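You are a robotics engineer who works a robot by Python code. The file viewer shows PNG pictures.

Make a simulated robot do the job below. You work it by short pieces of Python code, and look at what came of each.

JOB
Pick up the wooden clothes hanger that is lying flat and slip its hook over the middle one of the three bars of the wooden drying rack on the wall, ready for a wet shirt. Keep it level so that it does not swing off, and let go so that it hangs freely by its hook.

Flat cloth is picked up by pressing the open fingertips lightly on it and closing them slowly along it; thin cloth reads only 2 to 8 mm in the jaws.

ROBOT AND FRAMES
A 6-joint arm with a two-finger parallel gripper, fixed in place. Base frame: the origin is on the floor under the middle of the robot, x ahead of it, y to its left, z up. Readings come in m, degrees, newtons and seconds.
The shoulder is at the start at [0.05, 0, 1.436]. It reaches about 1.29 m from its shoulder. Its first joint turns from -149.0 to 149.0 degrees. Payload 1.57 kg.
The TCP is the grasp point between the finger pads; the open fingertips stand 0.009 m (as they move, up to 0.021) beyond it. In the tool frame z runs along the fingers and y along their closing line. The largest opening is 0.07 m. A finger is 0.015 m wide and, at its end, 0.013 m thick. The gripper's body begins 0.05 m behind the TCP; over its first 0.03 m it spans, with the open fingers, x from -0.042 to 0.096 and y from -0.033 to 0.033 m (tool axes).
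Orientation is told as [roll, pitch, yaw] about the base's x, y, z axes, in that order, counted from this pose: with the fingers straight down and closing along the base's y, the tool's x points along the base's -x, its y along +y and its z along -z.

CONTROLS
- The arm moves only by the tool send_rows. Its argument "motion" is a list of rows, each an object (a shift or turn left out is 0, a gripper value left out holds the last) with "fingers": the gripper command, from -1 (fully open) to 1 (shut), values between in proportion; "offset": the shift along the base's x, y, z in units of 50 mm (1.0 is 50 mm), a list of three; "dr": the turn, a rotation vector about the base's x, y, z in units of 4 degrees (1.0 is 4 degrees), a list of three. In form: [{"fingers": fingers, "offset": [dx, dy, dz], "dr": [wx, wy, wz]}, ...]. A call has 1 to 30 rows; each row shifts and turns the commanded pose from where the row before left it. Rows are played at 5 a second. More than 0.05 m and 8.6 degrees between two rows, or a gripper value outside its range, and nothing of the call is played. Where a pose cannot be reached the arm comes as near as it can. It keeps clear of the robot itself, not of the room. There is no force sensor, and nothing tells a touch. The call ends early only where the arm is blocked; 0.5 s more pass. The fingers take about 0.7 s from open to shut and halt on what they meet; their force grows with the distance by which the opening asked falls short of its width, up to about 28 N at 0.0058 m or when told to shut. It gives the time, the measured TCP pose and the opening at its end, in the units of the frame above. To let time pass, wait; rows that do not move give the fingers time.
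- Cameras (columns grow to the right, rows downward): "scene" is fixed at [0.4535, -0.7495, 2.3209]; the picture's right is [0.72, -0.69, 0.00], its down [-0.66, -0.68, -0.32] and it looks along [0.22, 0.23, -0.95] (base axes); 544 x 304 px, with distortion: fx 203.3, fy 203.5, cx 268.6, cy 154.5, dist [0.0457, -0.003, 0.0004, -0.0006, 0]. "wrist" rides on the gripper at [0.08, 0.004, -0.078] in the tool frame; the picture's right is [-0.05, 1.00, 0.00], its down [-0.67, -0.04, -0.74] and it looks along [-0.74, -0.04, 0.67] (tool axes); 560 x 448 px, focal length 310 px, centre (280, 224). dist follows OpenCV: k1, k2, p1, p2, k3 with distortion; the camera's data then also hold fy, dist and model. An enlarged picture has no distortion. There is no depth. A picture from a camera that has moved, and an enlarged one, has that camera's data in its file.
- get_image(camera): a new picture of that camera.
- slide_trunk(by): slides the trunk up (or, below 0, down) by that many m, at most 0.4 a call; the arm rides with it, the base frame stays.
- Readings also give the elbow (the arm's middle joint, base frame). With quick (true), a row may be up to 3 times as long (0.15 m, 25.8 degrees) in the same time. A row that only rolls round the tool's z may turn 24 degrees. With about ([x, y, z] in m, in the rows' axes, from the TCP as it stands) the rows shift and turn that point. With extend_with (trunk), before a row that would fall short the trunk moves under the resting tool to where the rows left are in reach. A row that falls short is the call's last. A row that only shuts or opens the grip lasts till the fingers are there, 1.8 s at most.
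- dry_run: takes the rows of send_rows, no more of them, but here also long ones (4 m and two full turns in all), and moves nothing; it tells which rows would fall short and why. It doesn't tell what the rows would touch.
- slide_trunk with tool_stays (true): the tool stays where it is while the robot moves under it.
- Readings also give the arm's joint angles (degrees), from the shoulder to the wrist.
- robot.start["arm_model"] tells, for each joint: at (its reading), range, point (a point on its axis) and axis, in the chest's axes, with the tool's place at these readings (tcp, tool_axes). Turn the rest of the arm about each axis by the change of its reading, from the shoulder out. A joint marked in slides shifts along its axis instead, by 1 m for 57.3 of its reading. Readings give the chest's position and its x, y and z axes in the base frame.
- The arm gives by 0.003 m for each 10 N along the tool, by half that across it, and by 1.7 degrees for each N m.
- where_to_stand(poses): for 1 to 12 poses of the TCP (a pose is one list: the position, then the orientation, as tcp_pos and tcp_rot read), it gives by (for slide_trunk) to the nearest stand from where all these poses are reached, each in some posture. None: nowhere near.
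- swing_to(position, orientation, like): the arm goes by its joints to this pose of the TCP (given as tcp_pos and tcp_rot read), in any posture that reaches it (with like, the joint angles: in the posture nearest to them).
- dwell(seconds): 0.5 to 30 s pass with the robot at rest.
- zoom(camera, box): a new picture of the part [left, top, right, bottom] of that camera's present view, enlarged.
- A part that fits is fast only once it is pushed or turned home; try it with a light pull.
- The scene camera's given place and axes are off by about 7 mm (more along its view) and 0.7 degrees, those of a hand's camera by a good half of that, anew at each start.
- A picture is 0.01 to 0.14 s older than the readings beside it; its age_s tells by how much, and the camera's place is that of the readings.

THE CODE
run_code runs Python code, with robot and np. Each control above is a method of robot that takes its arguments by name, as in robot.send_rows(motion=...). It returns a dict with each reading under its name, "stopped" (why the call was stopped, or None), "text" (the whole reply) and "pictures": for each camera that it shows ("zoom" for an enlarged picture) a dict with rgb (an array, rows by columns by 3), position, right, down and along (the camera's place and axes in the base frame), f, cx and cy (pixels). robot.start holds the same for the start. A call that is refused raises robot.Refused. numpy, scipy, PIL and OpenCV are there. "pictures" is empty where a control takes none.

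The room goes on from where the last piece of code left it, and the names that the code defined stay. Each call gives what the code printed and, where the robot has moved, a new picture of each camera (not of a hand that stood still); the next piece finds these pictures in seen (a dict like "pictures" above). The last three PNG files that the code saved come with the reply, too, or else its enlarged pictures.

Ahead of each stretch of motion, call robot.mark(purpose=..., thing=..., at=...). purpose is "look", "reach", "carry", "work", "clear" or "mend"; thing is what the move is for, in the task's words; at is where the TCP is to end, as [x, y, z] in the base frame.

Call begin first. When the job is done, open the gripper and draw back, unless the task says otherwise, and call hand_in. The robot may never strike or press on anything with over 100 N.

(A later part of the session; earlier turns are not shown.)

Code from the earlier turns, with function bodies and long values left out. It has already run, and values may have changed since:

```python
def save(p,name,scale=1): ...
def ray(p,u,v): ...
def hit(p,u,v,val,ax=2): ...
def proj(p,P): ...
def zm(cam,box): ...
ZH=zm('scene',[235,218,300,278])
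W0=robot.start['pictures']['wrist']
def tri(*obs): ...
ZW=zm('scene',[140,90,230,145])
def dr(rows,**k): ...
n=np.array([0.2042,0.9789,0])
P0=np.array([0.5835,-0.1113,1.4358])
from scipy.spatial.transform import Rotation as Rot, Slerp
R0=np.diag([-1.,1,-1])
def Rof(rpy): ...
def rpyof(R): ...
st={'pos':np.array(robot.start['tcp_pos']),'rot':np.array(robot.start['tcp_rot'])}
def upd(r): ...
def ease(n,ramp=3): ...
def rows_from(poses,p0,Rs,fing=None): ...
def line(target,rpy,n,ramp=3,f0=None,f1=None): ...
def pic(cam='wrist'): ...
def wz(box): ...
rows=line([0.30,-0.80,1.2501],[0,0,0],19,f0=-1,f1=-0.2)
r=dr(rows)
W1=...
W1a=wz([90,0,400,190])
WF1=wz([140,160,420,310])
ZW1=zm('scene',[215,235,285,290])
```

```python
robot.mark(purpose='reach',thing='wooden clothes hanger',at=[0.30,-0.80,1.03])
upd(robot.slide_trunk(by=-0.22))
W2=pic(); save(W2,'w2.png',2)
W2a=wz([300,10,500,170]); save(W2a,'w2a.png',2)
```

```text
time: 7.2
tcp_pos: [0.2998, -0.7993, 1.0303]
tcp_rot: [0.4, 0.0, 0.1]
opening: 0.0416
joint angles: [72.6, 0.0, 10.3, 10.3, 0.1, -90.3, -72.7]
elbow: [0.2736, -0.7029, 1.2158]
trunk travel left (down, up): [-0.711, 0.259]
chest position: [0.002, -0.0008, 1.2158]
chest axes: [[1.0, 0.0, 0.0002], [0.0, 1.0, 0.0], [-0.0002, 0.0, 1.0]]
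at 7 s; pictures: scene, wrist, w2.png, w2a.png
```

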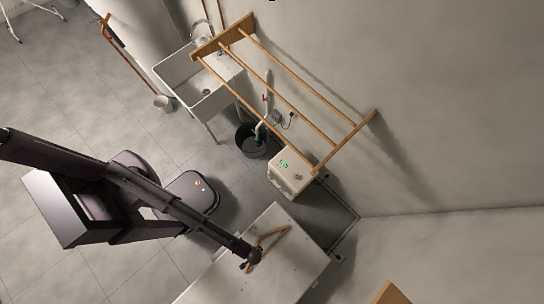

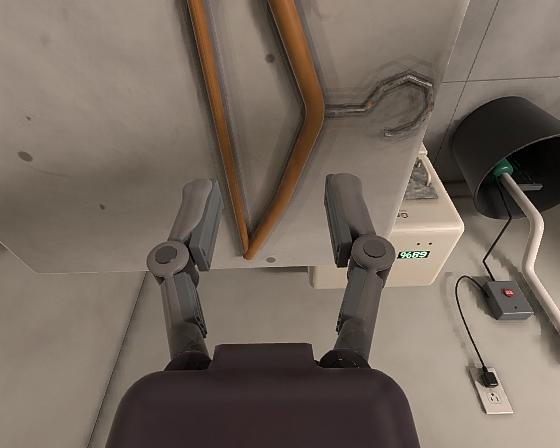

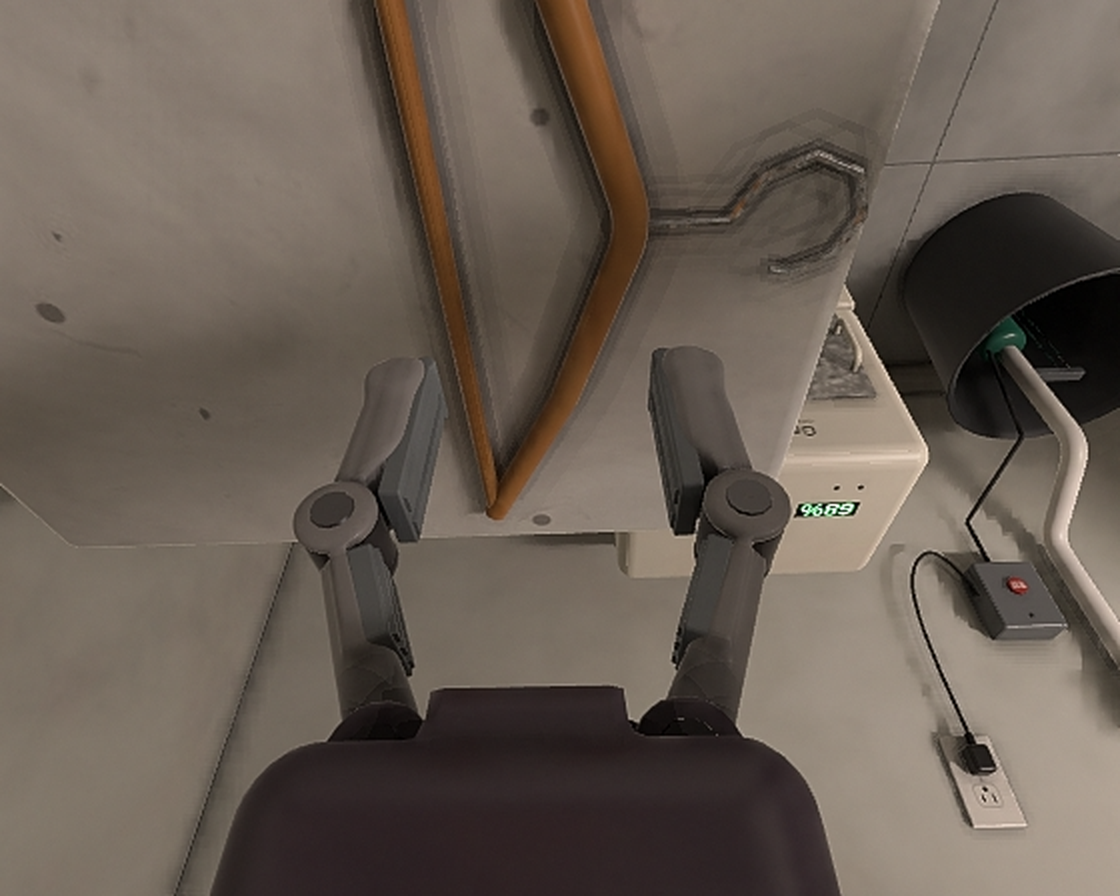

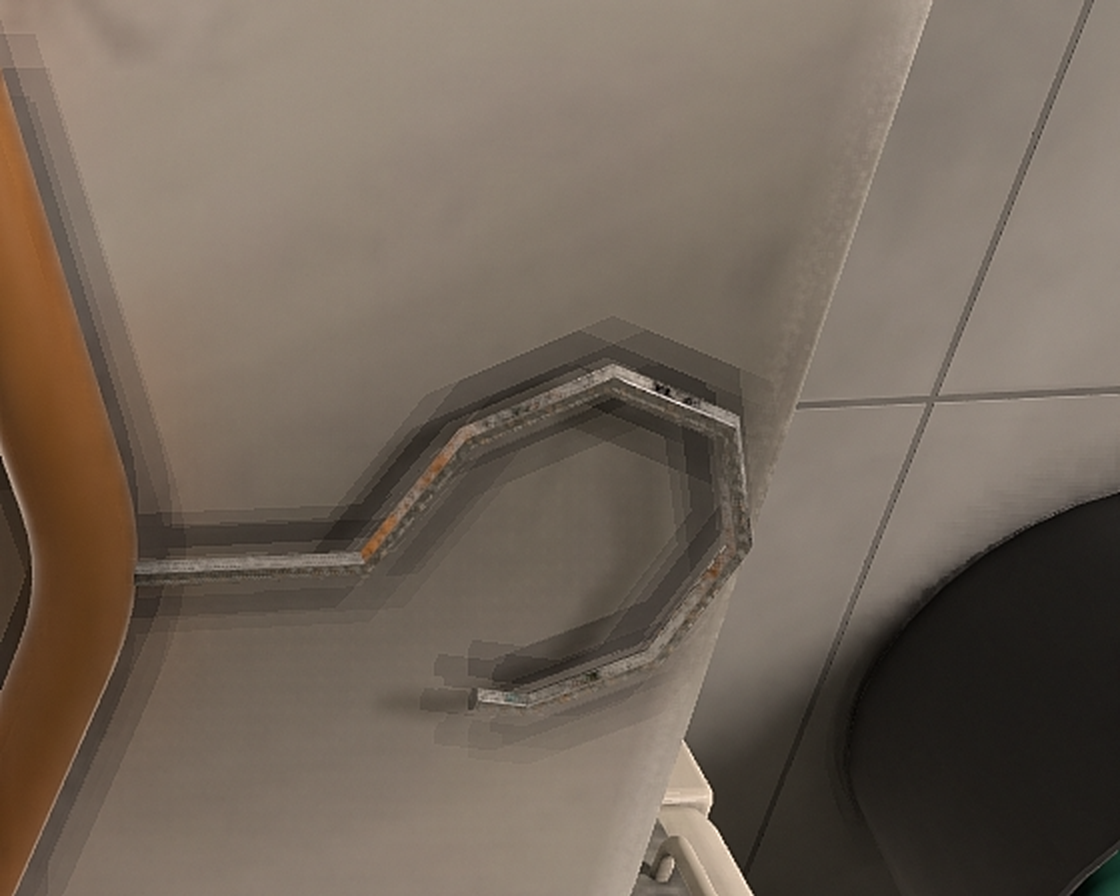

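```python
for nm,a,b in [('s1',(544,328),(542,519)),('s3',(306,223),(205,413)),('s4',(213,132),(51,312)),('s5',(230,70),(57,236)),('tip',(511,314),(497,513))]:
    print(nm,tri((W1,a[0]/2,a[1]/2),(W2,b[0]/2,b[1]/2)))
hk2=[(135,573),(365,565),(468,437),(613,375),(733,425),(741,548),(648,657),(527,699),(476,697)]
hk1=[(785,104),(875,100),(912,44),(973,11),(1024,35),(1033,95),(998,146),(952,169),(930,169)]
for a,b in zip(hk1,hk2):
    print(tri((W1a,a[0]/2,a[1]/2),(W2a,b[0]/2,b[1]/2)))
print('rod')
for u,v in [(390,0),(420,150),(453,300),(490,480)]: print(hit(W2,u/2,v/2,0.87))
print(hit(W2,376/2,0,0.87),hit(W2,405/2,0,0.87))
print('apex',hit(W2,630/2,222/2,.87),hit(W2,610/2,222/2,.87),hit(W2,650/2,222/2,.87))
print([hit(W2a,u/2,v/2,0.87) for u,v in hk2])
```

```text
s1 (array([ 0.5792, -0.825 ,  0.8529]), [3.88124972827006e-05, 3.881249728250734e-05])
s3 (array([ 0.4631, -1.0115,  0.853 ]), [0.00020352035255743898, 0.00020352035255745402])
s4 (array([ 0.3902, -1.0538,  0.8531]), [0.00011102948061262316, 0.00011102948061271404])
s5 (array([ 0.3508, -1.0232,  0.8542]), [0.00022907831857931881, 0.00022907831857907354])
tip (array([ 0.5522, -0.8527,  0.8661]), [6.21035802091256e-05, 6.210358020942303e-05])
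(array([ 0.3552, -0.7629,  0.8612]), [0.00037470755988564035, 0.00037470755988574785])
(array([ 0.3546, -0.7295,  0.8638]), [0.000418884238192691, 0.000418884238192698])
(array([ 0.3389, -0.7164,  0.858 ]), [0.000917496126780449, 0.000917496126780451])
(array([ 0.3308, -0.6966,  0.8573]), [3.7380585176482965e-05, 3.738058517657992e-05])
(array([ 0.3389, -0.6774,  0.8574]), [1.4951425919598088e-05, 1.4951425919701825e-05])
(array([ 0.3575, -0.6711,  0.8587]), [0.0001255760920114895, 0.0001255760920115377])
(array([ 0.3723, -0.6826,  0.8639]), [0.00011952192865674342, 0.00011952192865674243])
(array([ 0.3804, -0.6985,  0.8611]), [0.00020308127163194597, 0.00020308127163208293])
(array([ 0.3802, -0.7067,  0.8604]), [7.277313379086108e-05, 7.277313379084654e-05])
rod
[ 0.2693 -0.8507  0.87  ]
[ 0.3159 -0.8513  0.87  ]
[ 0.3825 -0.8509  0.87  ]
[ 0.5126 -0.8516  0.87  ]
[ 0.2691 -0.8551  0.87  ] [ 0.2696 -0.8459  0.87  ]
apex [ 0.3489 -0.7719  0.87  ] [ 0.3485 -0.7801  0.87  ] [ 0.3493 -0.7637  0.87  ]
[array([ 0.3505, -0.7644,  0.87  ]), array([ 0.351 , -0.7308,  0.87  ]), array([ 0.3327, -0.7195,  0.87  ]), array([ 0.3253, -0.7016,  0.87  ]), array([ 0.333 , -0.6834,  0.87  ]), array([ 0.3512, -0.6766,  0.87  ]), array([ 0.3684, -0.6853,  0.87  ]), array([ 0.3748, -0.7022,  0.87  ]), array([ 0.374 , -0.7102,  0.87  ])]
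at 7 s; pictures: none, as the robot has not moved
```

```python
robot.mark(purpose='reach',thing='wooden clothes hanger',at=[0.3545,-0.853,0.875])
rows=line([0.3545,-0.853,st['pos'][2]],st['rot'],5,ramp=2)
r=dr(rows)
upd(robot.send_rows(motion=rows))
W3=pic()
upd(robot.slide_trunk(by=-0.115))
W4=pic(); save(W3,'w3.png',2); save(W4,'w4.png',2)
W4a=wz([140,60,420,284]); save(W4a,'w4a.png',2)
```

```text
every row is in reach
time: 8.5
tcp_pos: [0.3559, -0.8523, 1.0291]
tcp_rot: [0.4, 0.1, 0.1]
opening: 0.0416
joint angles: [70.3, 0.0, 12.2, 12.2, 0.0, -90.4, -70.4]
elbow: [0.3222, -0.7615, 1.2167]
joints allow a turn about the tool's z of: [240.0, -100.0]
trunk travel left (down, up): [-0.711, 0.259]
chest position: [0.0021, -0.001, 1.2161]
chest axes: [[1.0, 0.0, 0.0], [0.0, 1.0, 0.0002], [0.0, -0.0002, 1.0]]
time: 10.1
tcp_pos: [0.356, -0.8518, 0.9144]
tcp_rot: [0.3, 0.0, 0.1]
opening: 0.0416
joint angles: [70.3, 0.0, 12.2, 12.2, 0.1, -90.3, -70.4]
elbow: [0.319, -0.7602, 1.1008]
trunk travel left (down, up): [-0.596, 0.374]
chest position: [0.0002, 0.0001, 1.1006]
chest axes: [[1.0, 0.0, 0.0001], [0.0, 1.0, 0.0002], [-0.0001, -0.0002, 1.0]]
at 10 s; pictures: scene, wrist, w3.png, w4.png, w4a.png
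```

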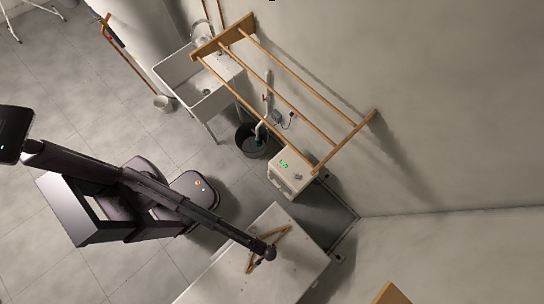

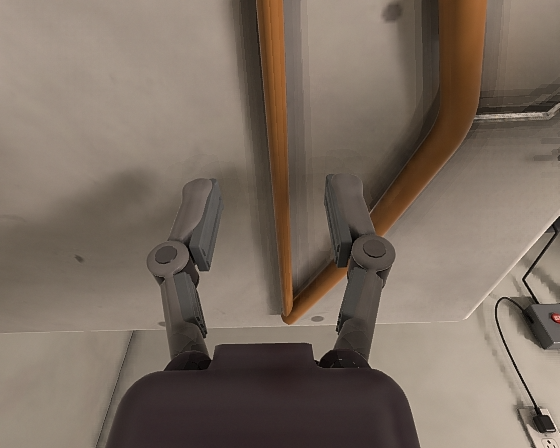

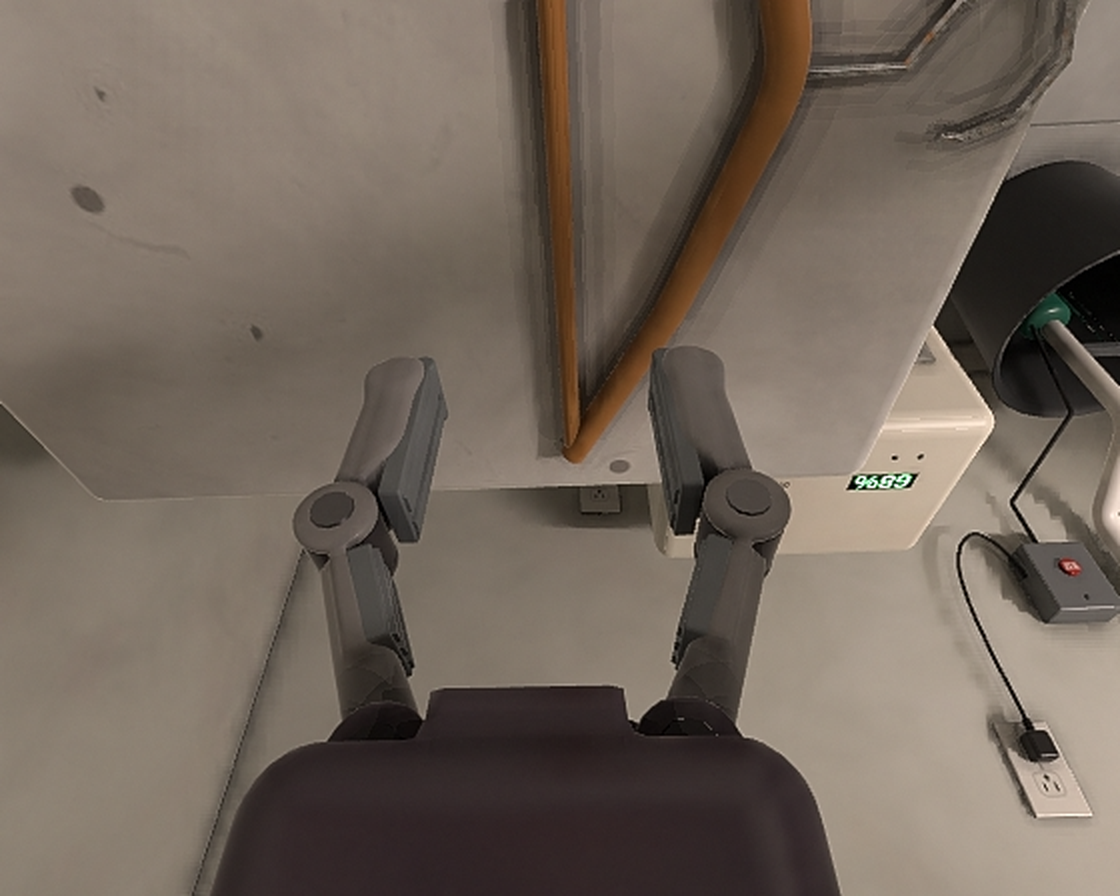

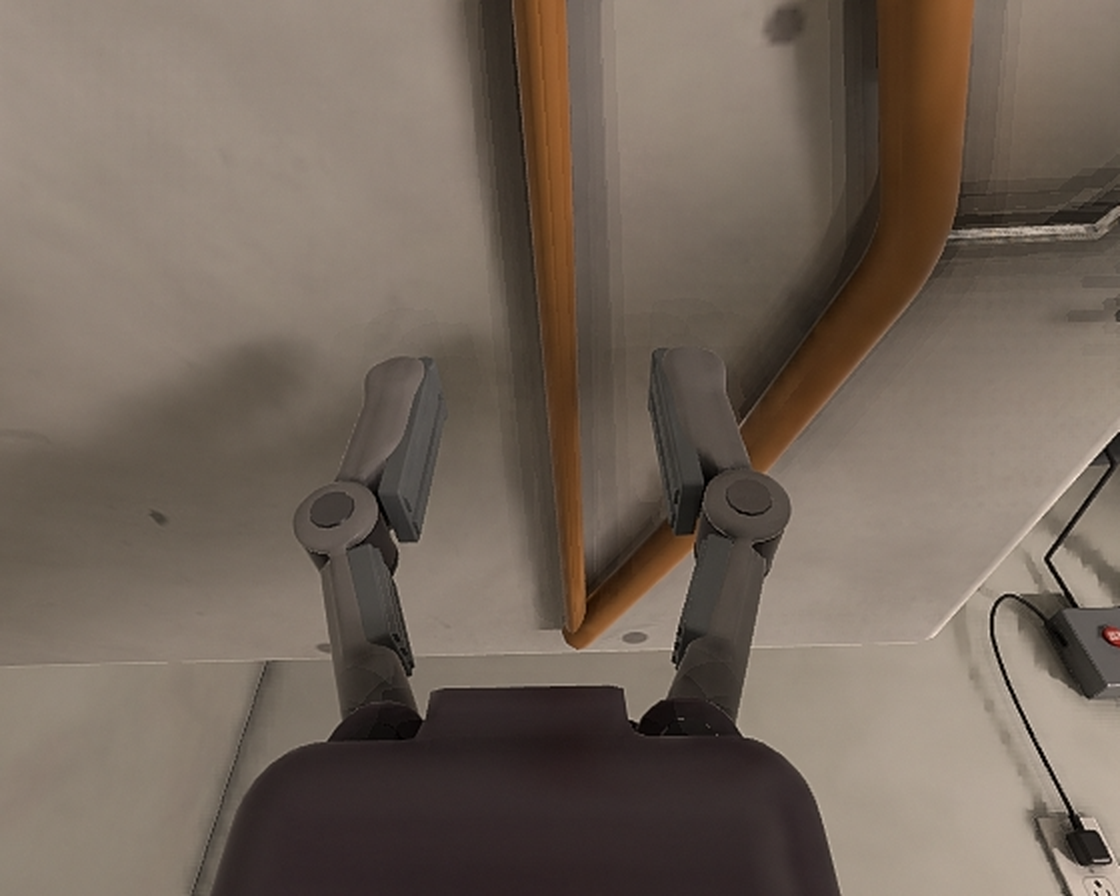

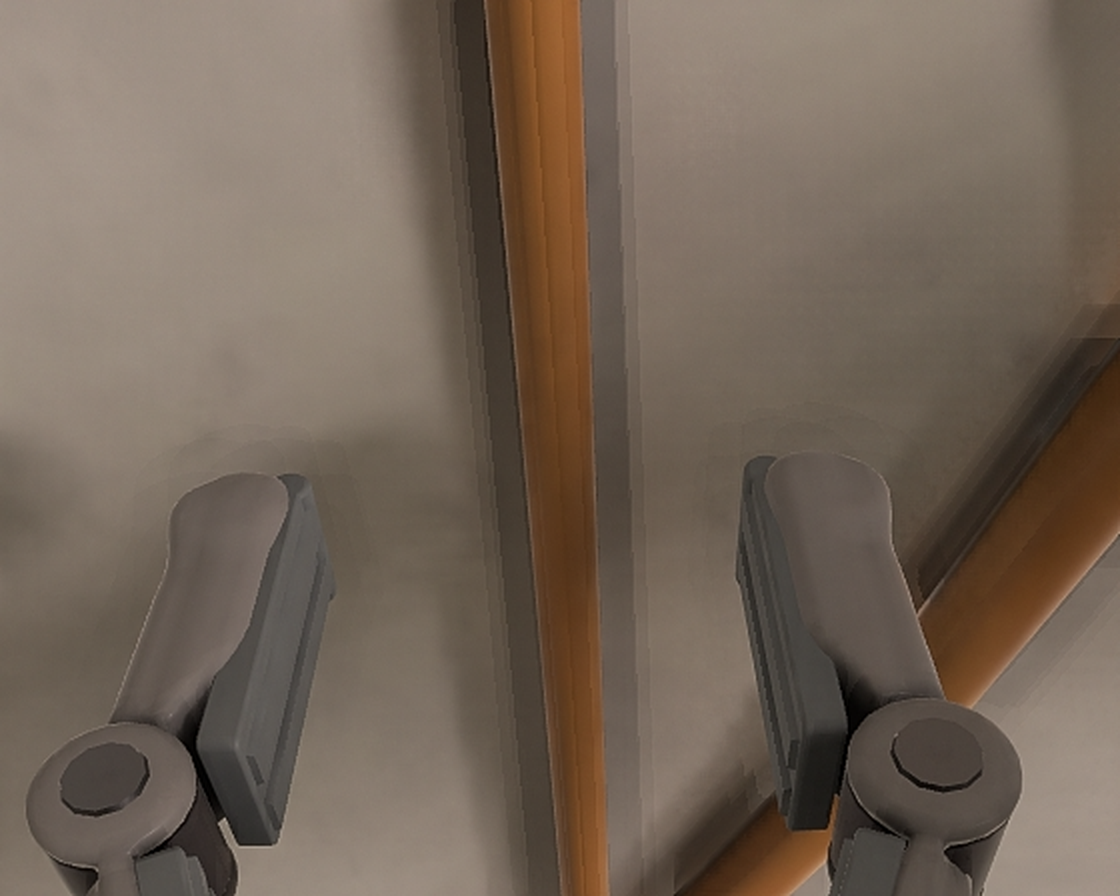

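```python
def toolray(p,u,v):
    o,d=ray(p,u,v);R=Rof(p['rot']);return R.T@(o-p['tcp']),R.T@d
W0['tcp']=np.array(robot.start['tcp_pos']);W0['rot']=np.array(robot.start['tcp_rot'])
def pair(p,a,b,sep):
    o,d1=toolray(p,a[0]/2,a[1]/2);_,d2=toolray(p,b[0]/2,b[1]/2)
    t=np.linalg.lstsq(np.stack([-d1,d2],1),np.array([0,sep,0]),rcond=None)[0]
    return o+d1*t[0],o+d2*t[1]
print('cam',toolray(W4,0,0)[0])
print('tip near',pair(W4a,(310,481),(746,463),0.0416))
print('tip far',pair(W4a,(335,597),(737,580),0.0416))
print('heel near',pair(W4a,(241,747),(808,730),0.0416))
print('heel far',pair(W4a,(277,843),(789,829),0.0416))
print('open tip near',pair(W0,(352,397),(736,383),0.0696))
print('open tip far',pair(W0,(373,447),(725,437),0.0696))
for s in (0.06,0.064,0.068):
    print(s,pair(W0,(219,565),(866,547),s+0.028),pair(W1,(329,509),(743,496),s))
for nm,obs in [('s1',[(W1,544,328),(W2,542,519),(W3,620,466),(W4,634,637)]),('s3',[(W1,306,223),(W2,205,413),(W3,256,332),(W4,158,517)]),('s6',[(W2,540,117),(W4,785,23)]),('bend',[(W2,731,218),(W3,908,67),(W4,1098,231)])]:
    print(nm,tri(*[(p,u/2,v/2) for p,u,v in obs]))
print([hit(W4a,u/2,v/2,0.860) for u,v in [(486,0),(580,0),(535,560),(597,560)]])
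```

```text
cam [ 0.0803  0.0043 -0.078 ]
tip near (array([ 0.0044, -0.0236,  0.0139]), array([0.0044, 0.018 , 0.0139]))
tip far (array([-0.0102, -0.0238,  0.0127]), array([-0.0101,  0.0178,  0.0128]))
heel near (array([ 0.009 , -0.023 , -0.0218]), array([ 0.0089,  0.0186, -0.0219]))
heel far (array([-0.004 , -0.0233, -0.0216]), array([-0.0041,  0.0183, -0.0217]))
open tip near (array([ 0.0033, -0.0371,  0.0048]), array([0.003 , 0.0325, 0.0045]))
open tip far (array([-0.0104, -0.0371,  0.0049]), array([-0.0109,  0.0324,  0.0043]))
0.06 (array([ 0.0073, -0.0462, -0.0326]), array([ 0.0071,  0.0418, -0.0329])) (array([ 0.0083, -0.0335, -0.0255]), array([ 0.0083,  0.0265, -0.0255]))
0.064 (array([ 0.004 , -0.0485, -0.0305]), array([ 0.0039,  0.0435, -0.0308])) (array([ 0.0035, -0.036 , -0.0219]), array([ 0.0035,  0.028 , -0.0219]))
0.068 (array([ 0.0008, -0.0508, -0.0285]), array([ 0.0006,  0.0452, -0.0288])) (array([-0.0012, -0.0385, -0.0183]), array([-0.0012,  0.0295, -0.0183]))
s1 (array([ 0.5796, -0.8247,  0.8521]), [0.00034732157428895937, 0.0005020640350105766, 0.000690011603061365, 0.0002562278898691622])
s3 (array([ 0.4636, -1.0122,  0.8514]), [0.0004103266918407756, 0.0007277797170874081, 0.0007331504767104116, 0.00029783996344101614])
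s6 (array([ 0.3117, -0.8064,  0.855 ]), [0.0004069682679571388, 0.0004069682679571682])
bend (array([ 0.3546, -0.7279,  0.8613]), [0.0006822553523738275, 0.000752413681852413, 0.00011385040768236937])
[array([ 0.324 , -0.8571,  0.86  ]), array([ 0.3245, -0.8477,  0.86  ]), array([ 0.4017, -0.8574,  0.86  ]), array([ 0.4022, -0.8483,  0.86  ])]
at 10 s; pictures: none, as the robot has not moved
```

```python
robot.mark(purpose='reach',thing='wooden clothes hanger',at=[0.356,-0.852,0.872])
upd(robot.slide_trunk(by=-0.0424))
W5=pic(); save(W5,'w5.png',2)
W5a=wz([160,110,400,302]); save(W5a,'w5a.png',2)
print([hit(W5,u/2,v/2,0.860) for u,v in [(545,380)]])
```

```text
time: 11.1
tcp_pos: [0.3555, -0.8527, 0.8713]
tcp_rot: [0.3, 0.0, 0.1]
opening: 0.0416
joint angles: [70.3, 0.0, 12.2, 12.2, 0.1, -90.3, -70.4]
elbow: [0.321, -0.7583, 1.0559]
trunk travel left (down, up): [-0.553, 0.417]
chest position: [0.001, 0.0006, 1.0572]
chest axes: [[1.0, 0.0, 0.0001], [0.0, 1.0, 0.0001], [-0.0001, -0.0001, 1.0]]
[array([ 0.3535, -0.8549,  0.86  ])]
at 11 s; pictures: scene, wrist, w5.png, w5a.png
```

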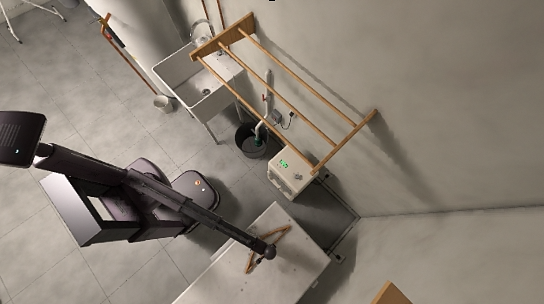

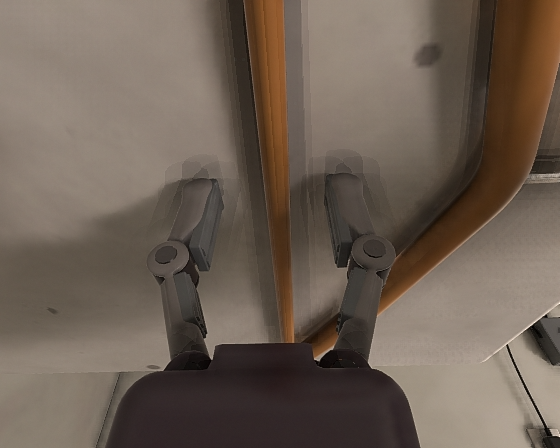

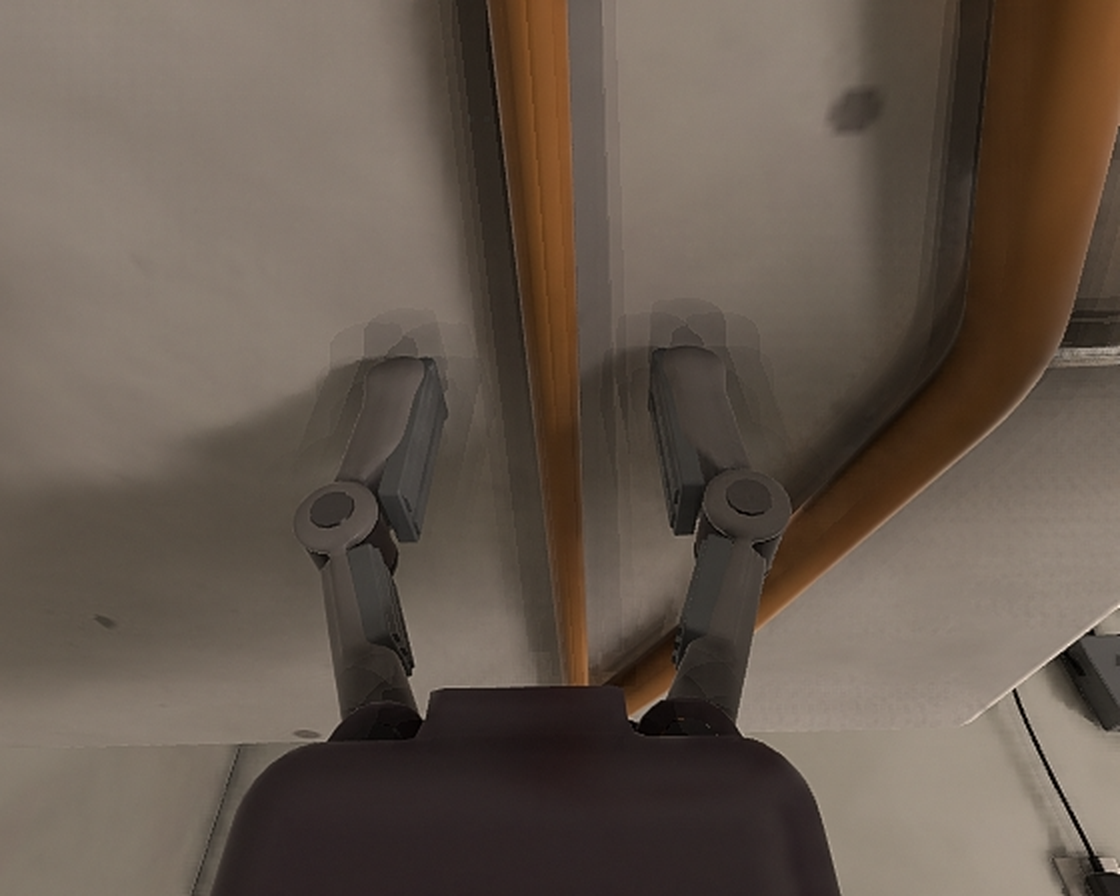

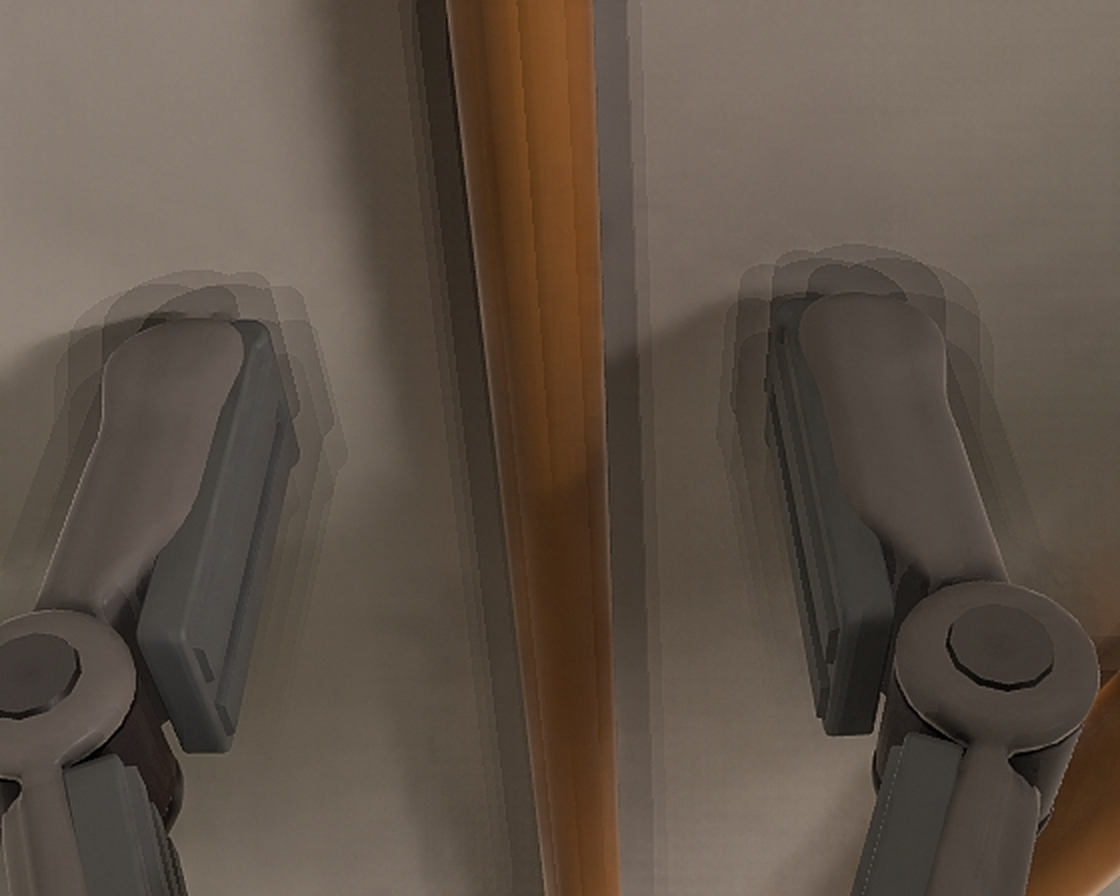

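```python
robot.mark(purpose='reach',thing='wooden clothes hanger',at=[0.3555,-0.8527,0.8713])
upd(robot.send_rows(motion=[{'fingers':0.25},{'fingers':0.6},{'fingers':1.0}]))
W6=pic(); save(W6,'w6.png',2)
W6a=wz([200,130,360,258]); save(W6a,'w6a.png',2)
```

```text
time: 12.4
tcp_pos: [0.3544, -0.8538, 0.871]
tcp_rot: [0.3, 0.0, 0.1]
opening: 0.01
joint angles: [70.3, 0.0, 12.2, 12.2, 0.1, -90.3, -70.4]
elbow: [0.3224, -0.7585, 1.0573]
joints allow a turn about the tool's z of: [240.0, -100.0]
trunk travel left (down, up): [-0.553, 0.417]
chest position: [-0.0003, 0.0006, 1.0577]
chest axes: [[1.0, 0.0, 0.0002], [0.0, 1.0, 0.0], [-0.0002, 0.0, 1.0]]
at 12 s; pictures: scene, wrist, w6.png, w6a.png
```

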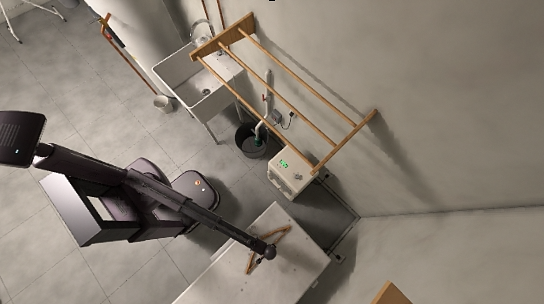

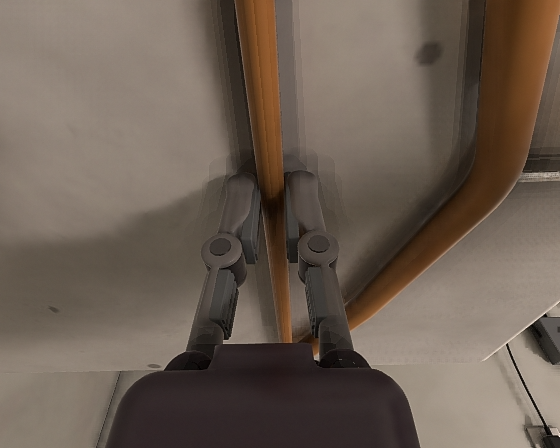

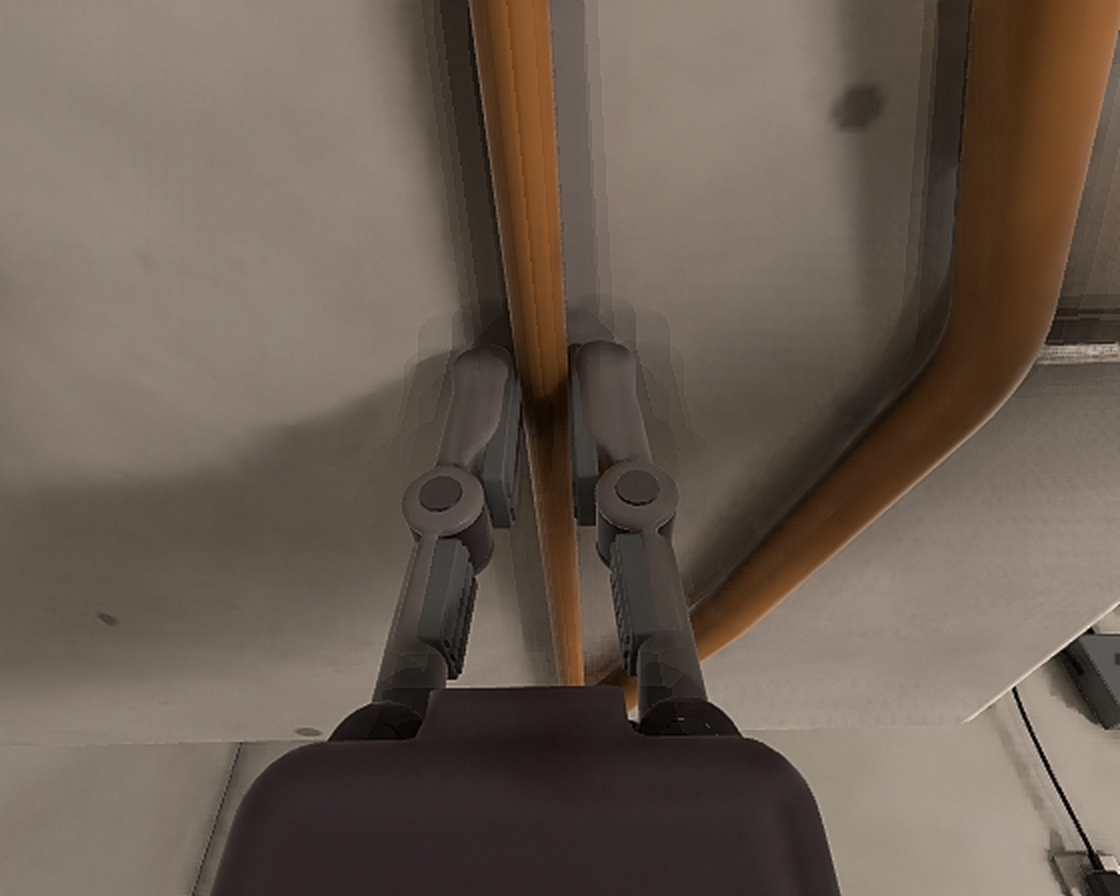

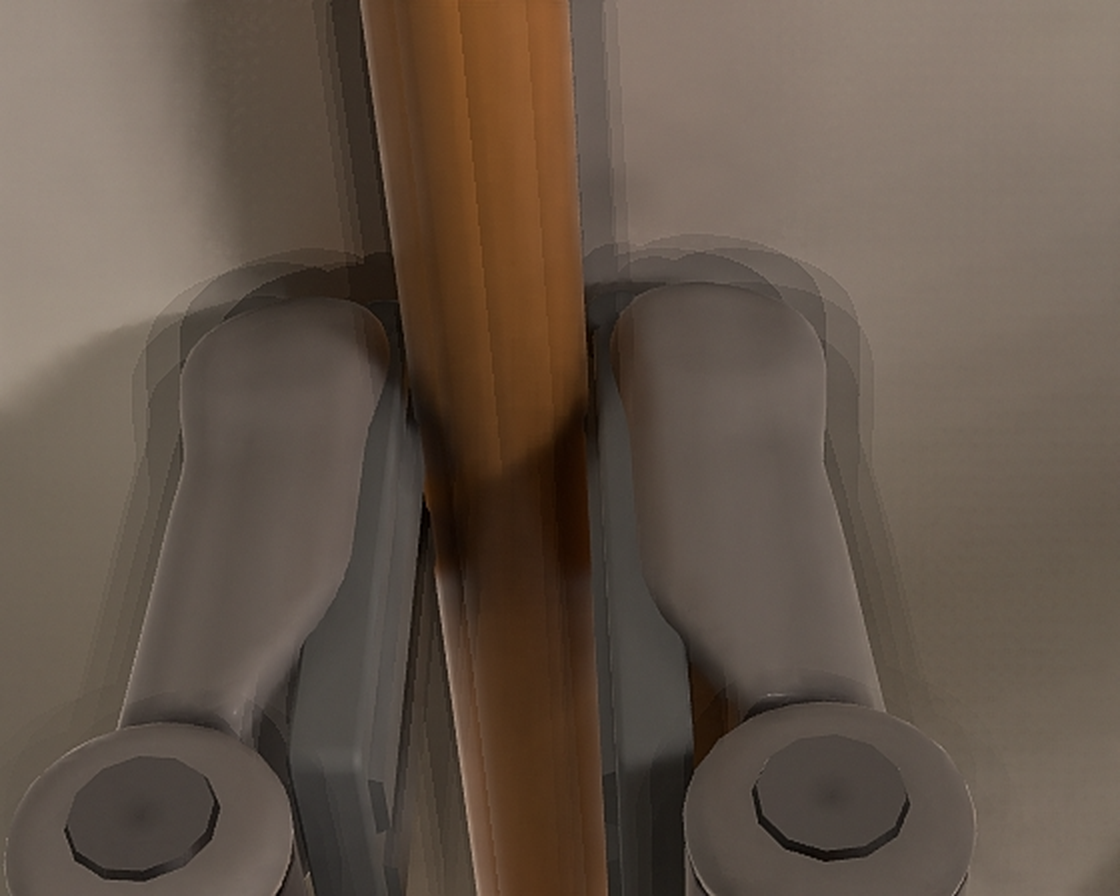

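```python
robot.mark(purpose='carry',thing='wooden clothes hanger',at=[0.3545,-0.853,0.991])
upd(robot.slide_trunk(by=0.12))
W7=pic(); save(W7,'w7.png',2)
Z7=zm('scene',[235,218,300,278]); save(Z7,'z7.png',2)
```

```text
time: 14.1
tcp_pos: [0.3555, -0.8516, 0.9924]
tcp_rot: [0.3, 0.0, 0.1]
opening: 0.01
joint angles: [70.3, 0.0, 12.2, 12.2, 0.1, -90.3, -70.4]
elbow: [0.3223, -0.7602, 1.1813]
trunk travel left (down, up): [-0.673, 0.297]
chest position: [0.0004, -0.0006, 1.1794]
chest axes: [[1.0, 0.0, 0.0001], [0.0, 1.0, -0.0001], [-0.0001, 0.0001, 1.0]]
at 14 s; pictures: scene, wrist, w7.png, z7.png
```

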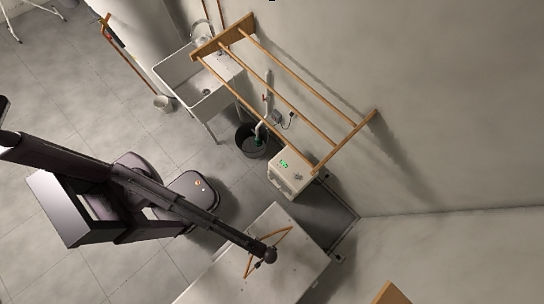

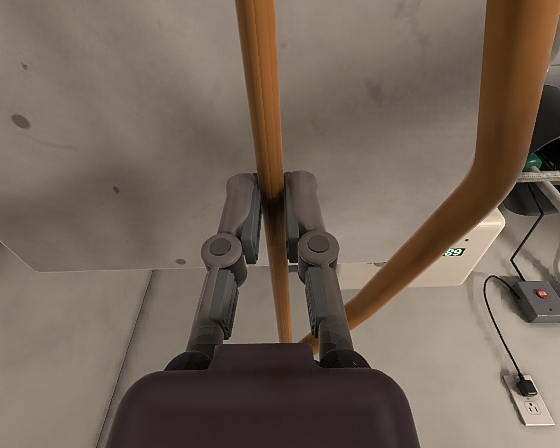

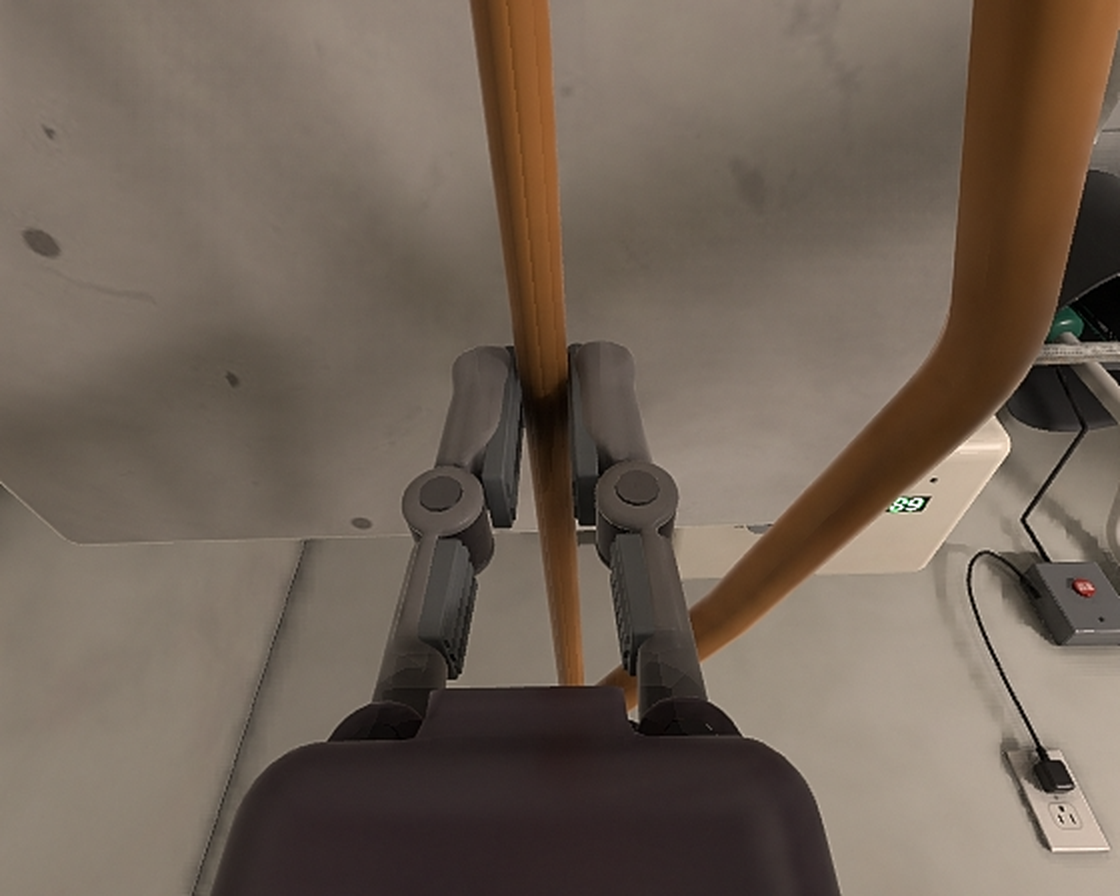

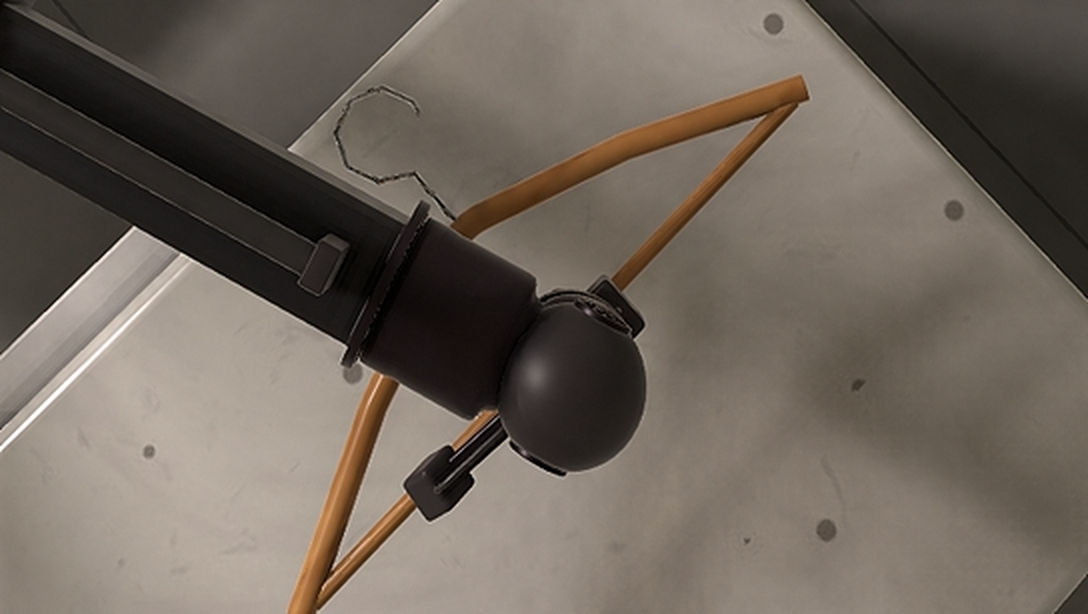

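```python
L=0.186
p0=st['pos'].copy();Rs=Rof(st['rot']);Wc0=p0-L*Rs[:,2];print(Wc0)
Wc1=np.array([0.70,-0.25,Wc0[2]])
n=27
wt=np.array([.25,.5,.75]+[1]*12+[.9,.75,.6,.45,.33,.22,.13,.07,.03,0,0,0]);pt=np.cumsum(wt)/wt.sum()
wr=np.array([.05,.1,.15,.2,.25,.28,.3,.32,.35,.38,.42,.48,.55,.65,.78,.9,1,1,1,1,1,1,1,.9,.7,.45,.2]);pr=np.cumsum(wr)/wr.sum()
poses=[]
for a,b in zip(pt,pr):
    Wc=Wc0+(Wc1-Wc0)*a;rpy=st['rot']+(np.array([90,0,0])-st['rot'])*b;R=Rof(rpy)
    d=Wc[:2]-[0.05,0];d/=np.linalg.norm(d)
    poses.append((Wc+L*R[:,2],R))
    print(poses[-1][0],round(rpy[0],1),'pitch',round(np.degrees(np.arccos(d@R[:2,2])),1))
rows=rows_from(poses,p0,Rs)
print(max(np.linalg.norm(r['offset']) for r in rows),max(np.linalg.norm(r['dr']) for r in rows)*4)
r=dr(rows)
```

```text
[ 0.3555 -0.8526  1.1784]
[ 0.3606 -0.8418  0.9924] 0.6 pitch 90.6
[ 0.3707 -0.8222  0.9924] 1.2 pitch 91.1
[ 0.3859 -0.7927  0.9925] 2.0 pitch 91.9
[ 0.4062 -0.7534  0.9927] 3.2 pitch 92.9
[ 0.4265 -0.7132  0.993 ] 4.7 pitch 94.1
[ 0.4468 -0.6725  0.9935] 6.3 pitch 95.5
[ 0.467  -0.6314  0.9942] 8.0 pitch 96.8
[ 0.4873 -0.5899  0.9952] 9.9 pitch 98.1
[ 0.5076 -0.5479  0.9964] 11.9 pitch 99.4
[ 0.5279 -0.5055  0.998 ] 14.2 pitch 100.7
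[ 0.5482 -0.4623  1.0001] 16.6 pitch 101.9
[ 0.5684 -0.4182  1.0029] 19.4 pitch 103.1
[ 0.5887 -0.373   1.0067] 22.6 pitch 104.2
[ 0.609  -0.3263  1.0118] 26.4 pitch 105.2
[ 0.6293 -0.2779  1.0188] 30.9 pitch 106.2
[ 0.6475 -0.2318  1.0282] 36.2 pitch 107.1
[ 0.6628 -0.1905  1.0401] 42.0 pitch 107.8
[ 0.6749 -0.1559  1.0535] 47.8 pitch 108.4
[ 0.6841 -0.1279  1.0681] 53.6 pitch 108.9
[ 0.6908 -0.1058  1.0838] 59.4 pitch 109.3
[ 0.6953 -0.0892  1.1006] 65.3 pitch 109.7
[ 0.6979 -0.0776  1.1181] 71.1 pitch 110.2
[ 0.6993 -0.0699  1.1362] 76.9 pitch 110.6
[ 0.7    -0.0657  1.153 ] 82.1 pitch 110.8
[ 0.7    -0.0644  1.1661] 86.2 pitch 111.0
[ 0.7    -0.064   1.1746] 88.8 pitch 111.0
[ 0.7    -0.064   1.1784] 90.0 pitch 111.0
1.0593586305665552 5.8208991364952
would fall short: row 19, 20, 21, 22, 23, 24, 25, 26, 27 (row 19: the arm would meet the robot's body; short by 0.003 m and 0.0 degrees; another posture of the arm reaches the last pose; with extend_with the robot looks for a place from which the rows are in reach)
at 14 s; pictures: scene, wrist
```

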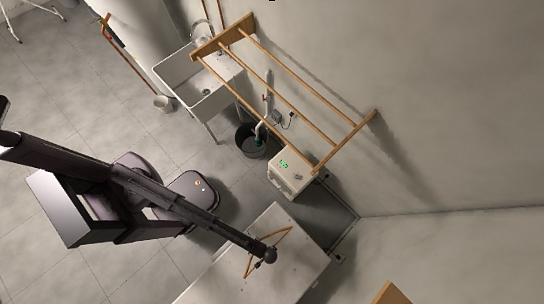

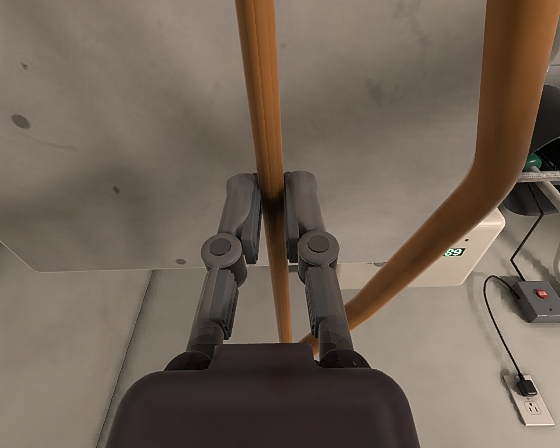

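```python
def carry(Wc1,yaw1,verbose=False):
    wt=np.array([.25,.5,.75]+[1]*13+[.92,.8,.68,.55,.43,.32,.22,.14,.08,.03,0,0]);pt=np.cumsum(wt)/wt.sum()
    wr=np.array([.05,.1,.15,.2,.22,.24,.26,.28,.3,.32,.35,.38,.42,.5,.6,.72,.85,1,1,1,1,1,1,1,.9,.7,.45,.2]);pr=np.cumsum(wr)/wr.sum()
    poses=[];mx=0
    for a,b in zip(pt,pr):
        Wc=Wc0+(Wc1-Wc0)*a;rpy=st['rot']+(np.array([90,0,yaw1])-st['rot'])*b;R=Rof(rpy)
        d=Wc[:2]-[0.05,0];d/=np.linalg.norm(d)
        poses.append((Wc+L*R[:,2],R));pp=np.degrees(np.arccos(d@R[:2,2]));mx=max(mx,pp)
        if verbose: print(poses[-1][0],round(rpy[0],1),round(pp,1))
    rows=rows_from(poses,p0,Rs)
    print('max',mx,pp,max(np.linalg.norm(r['offset']) for r in rows),max(np.linalg.norm(r['dr']) for r in rows)*4)
    return rows,poses
for y in (-0.21,-0.19,-0.17,-0.15):
    print(y);rows,_=carry(np.array([0.70,y,Wc0[2]]),0);dr(rows)
```

```text
-0.21
max 107.9044475062482 107.9044475062482 1.010359880392275 5.905204456352322
every row is in reach
-0.19
max 106.2940474565989 106.2940474565989 1.0301459227545389 5.905204456352322
every row is in reach
-0.17
max 105.1454174305486 104.65675111576043 1.0499962837437757 5.905204456352322
every row is in reach
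-0.15
max 104.23239902703787 102.99461679191651 1.0699073833889141 5.905204456352322
every row is in reach
at 14 s; pictures: scene, wrist
```

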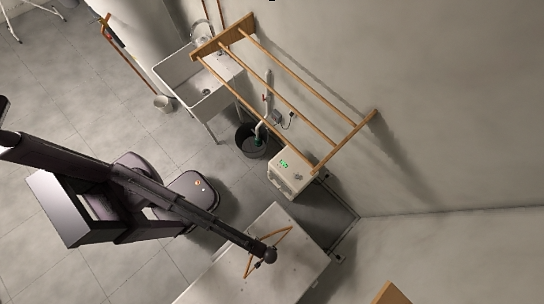

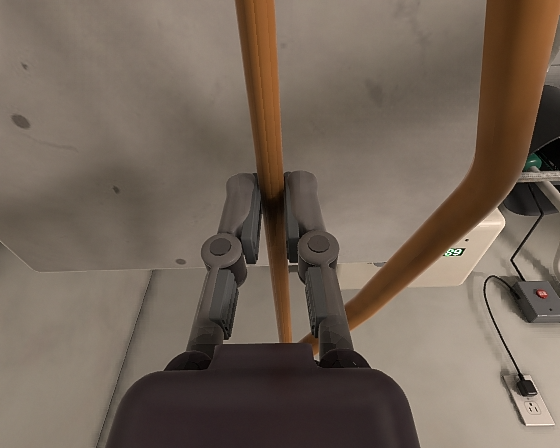

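```python
def carry(Wc1):
    wt=np.array([.25,.5,.75]+[1]*14+[.92,.8,.68,.55,.43,.32,.22,.14,.08,.03,0,0]);pt=np.cumsum(wt)/wt.sum()
    wr=np.array([.05,.1,.15,.2,.22,.24,.26,.28,.3,.32,.34,.36,.38,.42,.5,.6,.72,.85,1,1,1,1,1,1,1,.9,.7,.45,.2]);pr=np.cumsum(wr)/wr.sum()
    poses=[]
    for a,b in zip(pt,pr):
        Wc=Wc0+(Wc1-Wc0)*a;rpy=st['rot']+(np.array([90,0,0])-st['rot'])*b;R=Rof(rpy)
        poses.append((Wc+L*R[:,2],R))
    rows=rows_from(poses,p0,Rs)
    print(len(rows),max(np.linalg.norm(r['offset']) for r in rows))
    return rows,poses
rows,poses=carry(np.array([0.70,-0.20,Wc0[2]]))
r=dr(rows)
if 'every row' in r['text']:
    robot.mark(purpose='carry',thing='wooden clothes hanger',at=poses[-1][0].tolist())
    upd(robot.send_rows(motion=rows))
    W8=pic(); save(W8,'w8.png',2)
    Z8=zm('scene',[165,20,295,130]); save(Z8,'z8.png',2)
```

```text
29 0.9730645524391724
would fall short: row 16 (row 16: the arm can't take that pose from this posture; short by 0.024 m and 2.0 degrees; another posture of the arm reaches the last pose; with extend_with the robot looks for a place from which the rows are in reach)
at 14 s; pictures: scene, wrist
```

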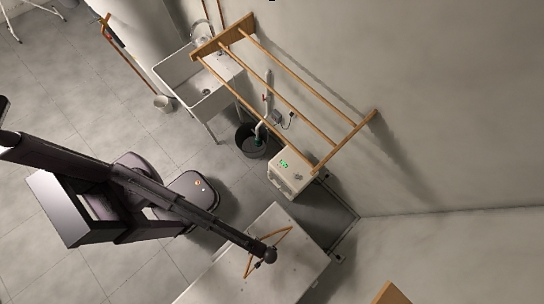

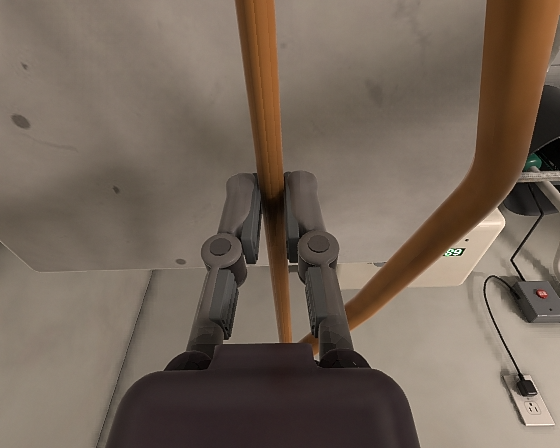

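```python
for y in (-0.20,-0.205,-0.195,-0.19):
    rows,poses=carry(np.array([0.70,y,Wc0[2]]));print(y);dr(rows)
for r_ in rows[12:18]: print(np.round(r_['offset'],3),np.round(r_['dr'],3))
```

```text
29 0.9730645524391724
-0.2
would fall short: row 16 (row 16: the arm can't take that pose from this posture; short by 0.024 m and 2.0 degrees; another posture of the arm reaches the last pose; with extend_with the robot looks for a place from which the rows are in reach)
29 0.9683746442792778
-0.205
would fall short: row 16 (row 16: the arm can't take that pose from this posture; short by 0.024 m and 2.0 degrees; another posture of the arm reaches the last pose; with extend_with the robot looks for a place from which the rows are in reach)
29 0.9777583988384396
-0.195
would fall short: row 16 (row 16: the arm can't take that pose from this posture; short by 0.025 m and 2.0 degrees; another posture of the arm reaches the last pose; with extend_with the robot looks for a place from which the rows are in reach)
29 0.9824561270303109
-0.19
would fall short: row 16 (row 16: the arm can't take that pose from this posture; short by 0.025 m and 2.0 degrees; another posture of the arm reaches the last pose; with extend_with the robot looks for a place from which the rows are in reach)
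[0.35  0.809 0.043] [ 0.548  0.001 -0.001]
[0.35  0.822 0.054] [ 0.606  0.001 -0.001]
[0.35  0.847 0.072] [ 0.722  0.001 -0.001]
[0.35  0.876 0.098] [ 0.866  0.001 -0.001]
[0.35  0.908 0.133] [ 1.039  0.001 -0.001]
[0.322 0.883 0.179] [ 1.227  0.001 -0.001]
at 14 s; pictures: scene, wrist
```

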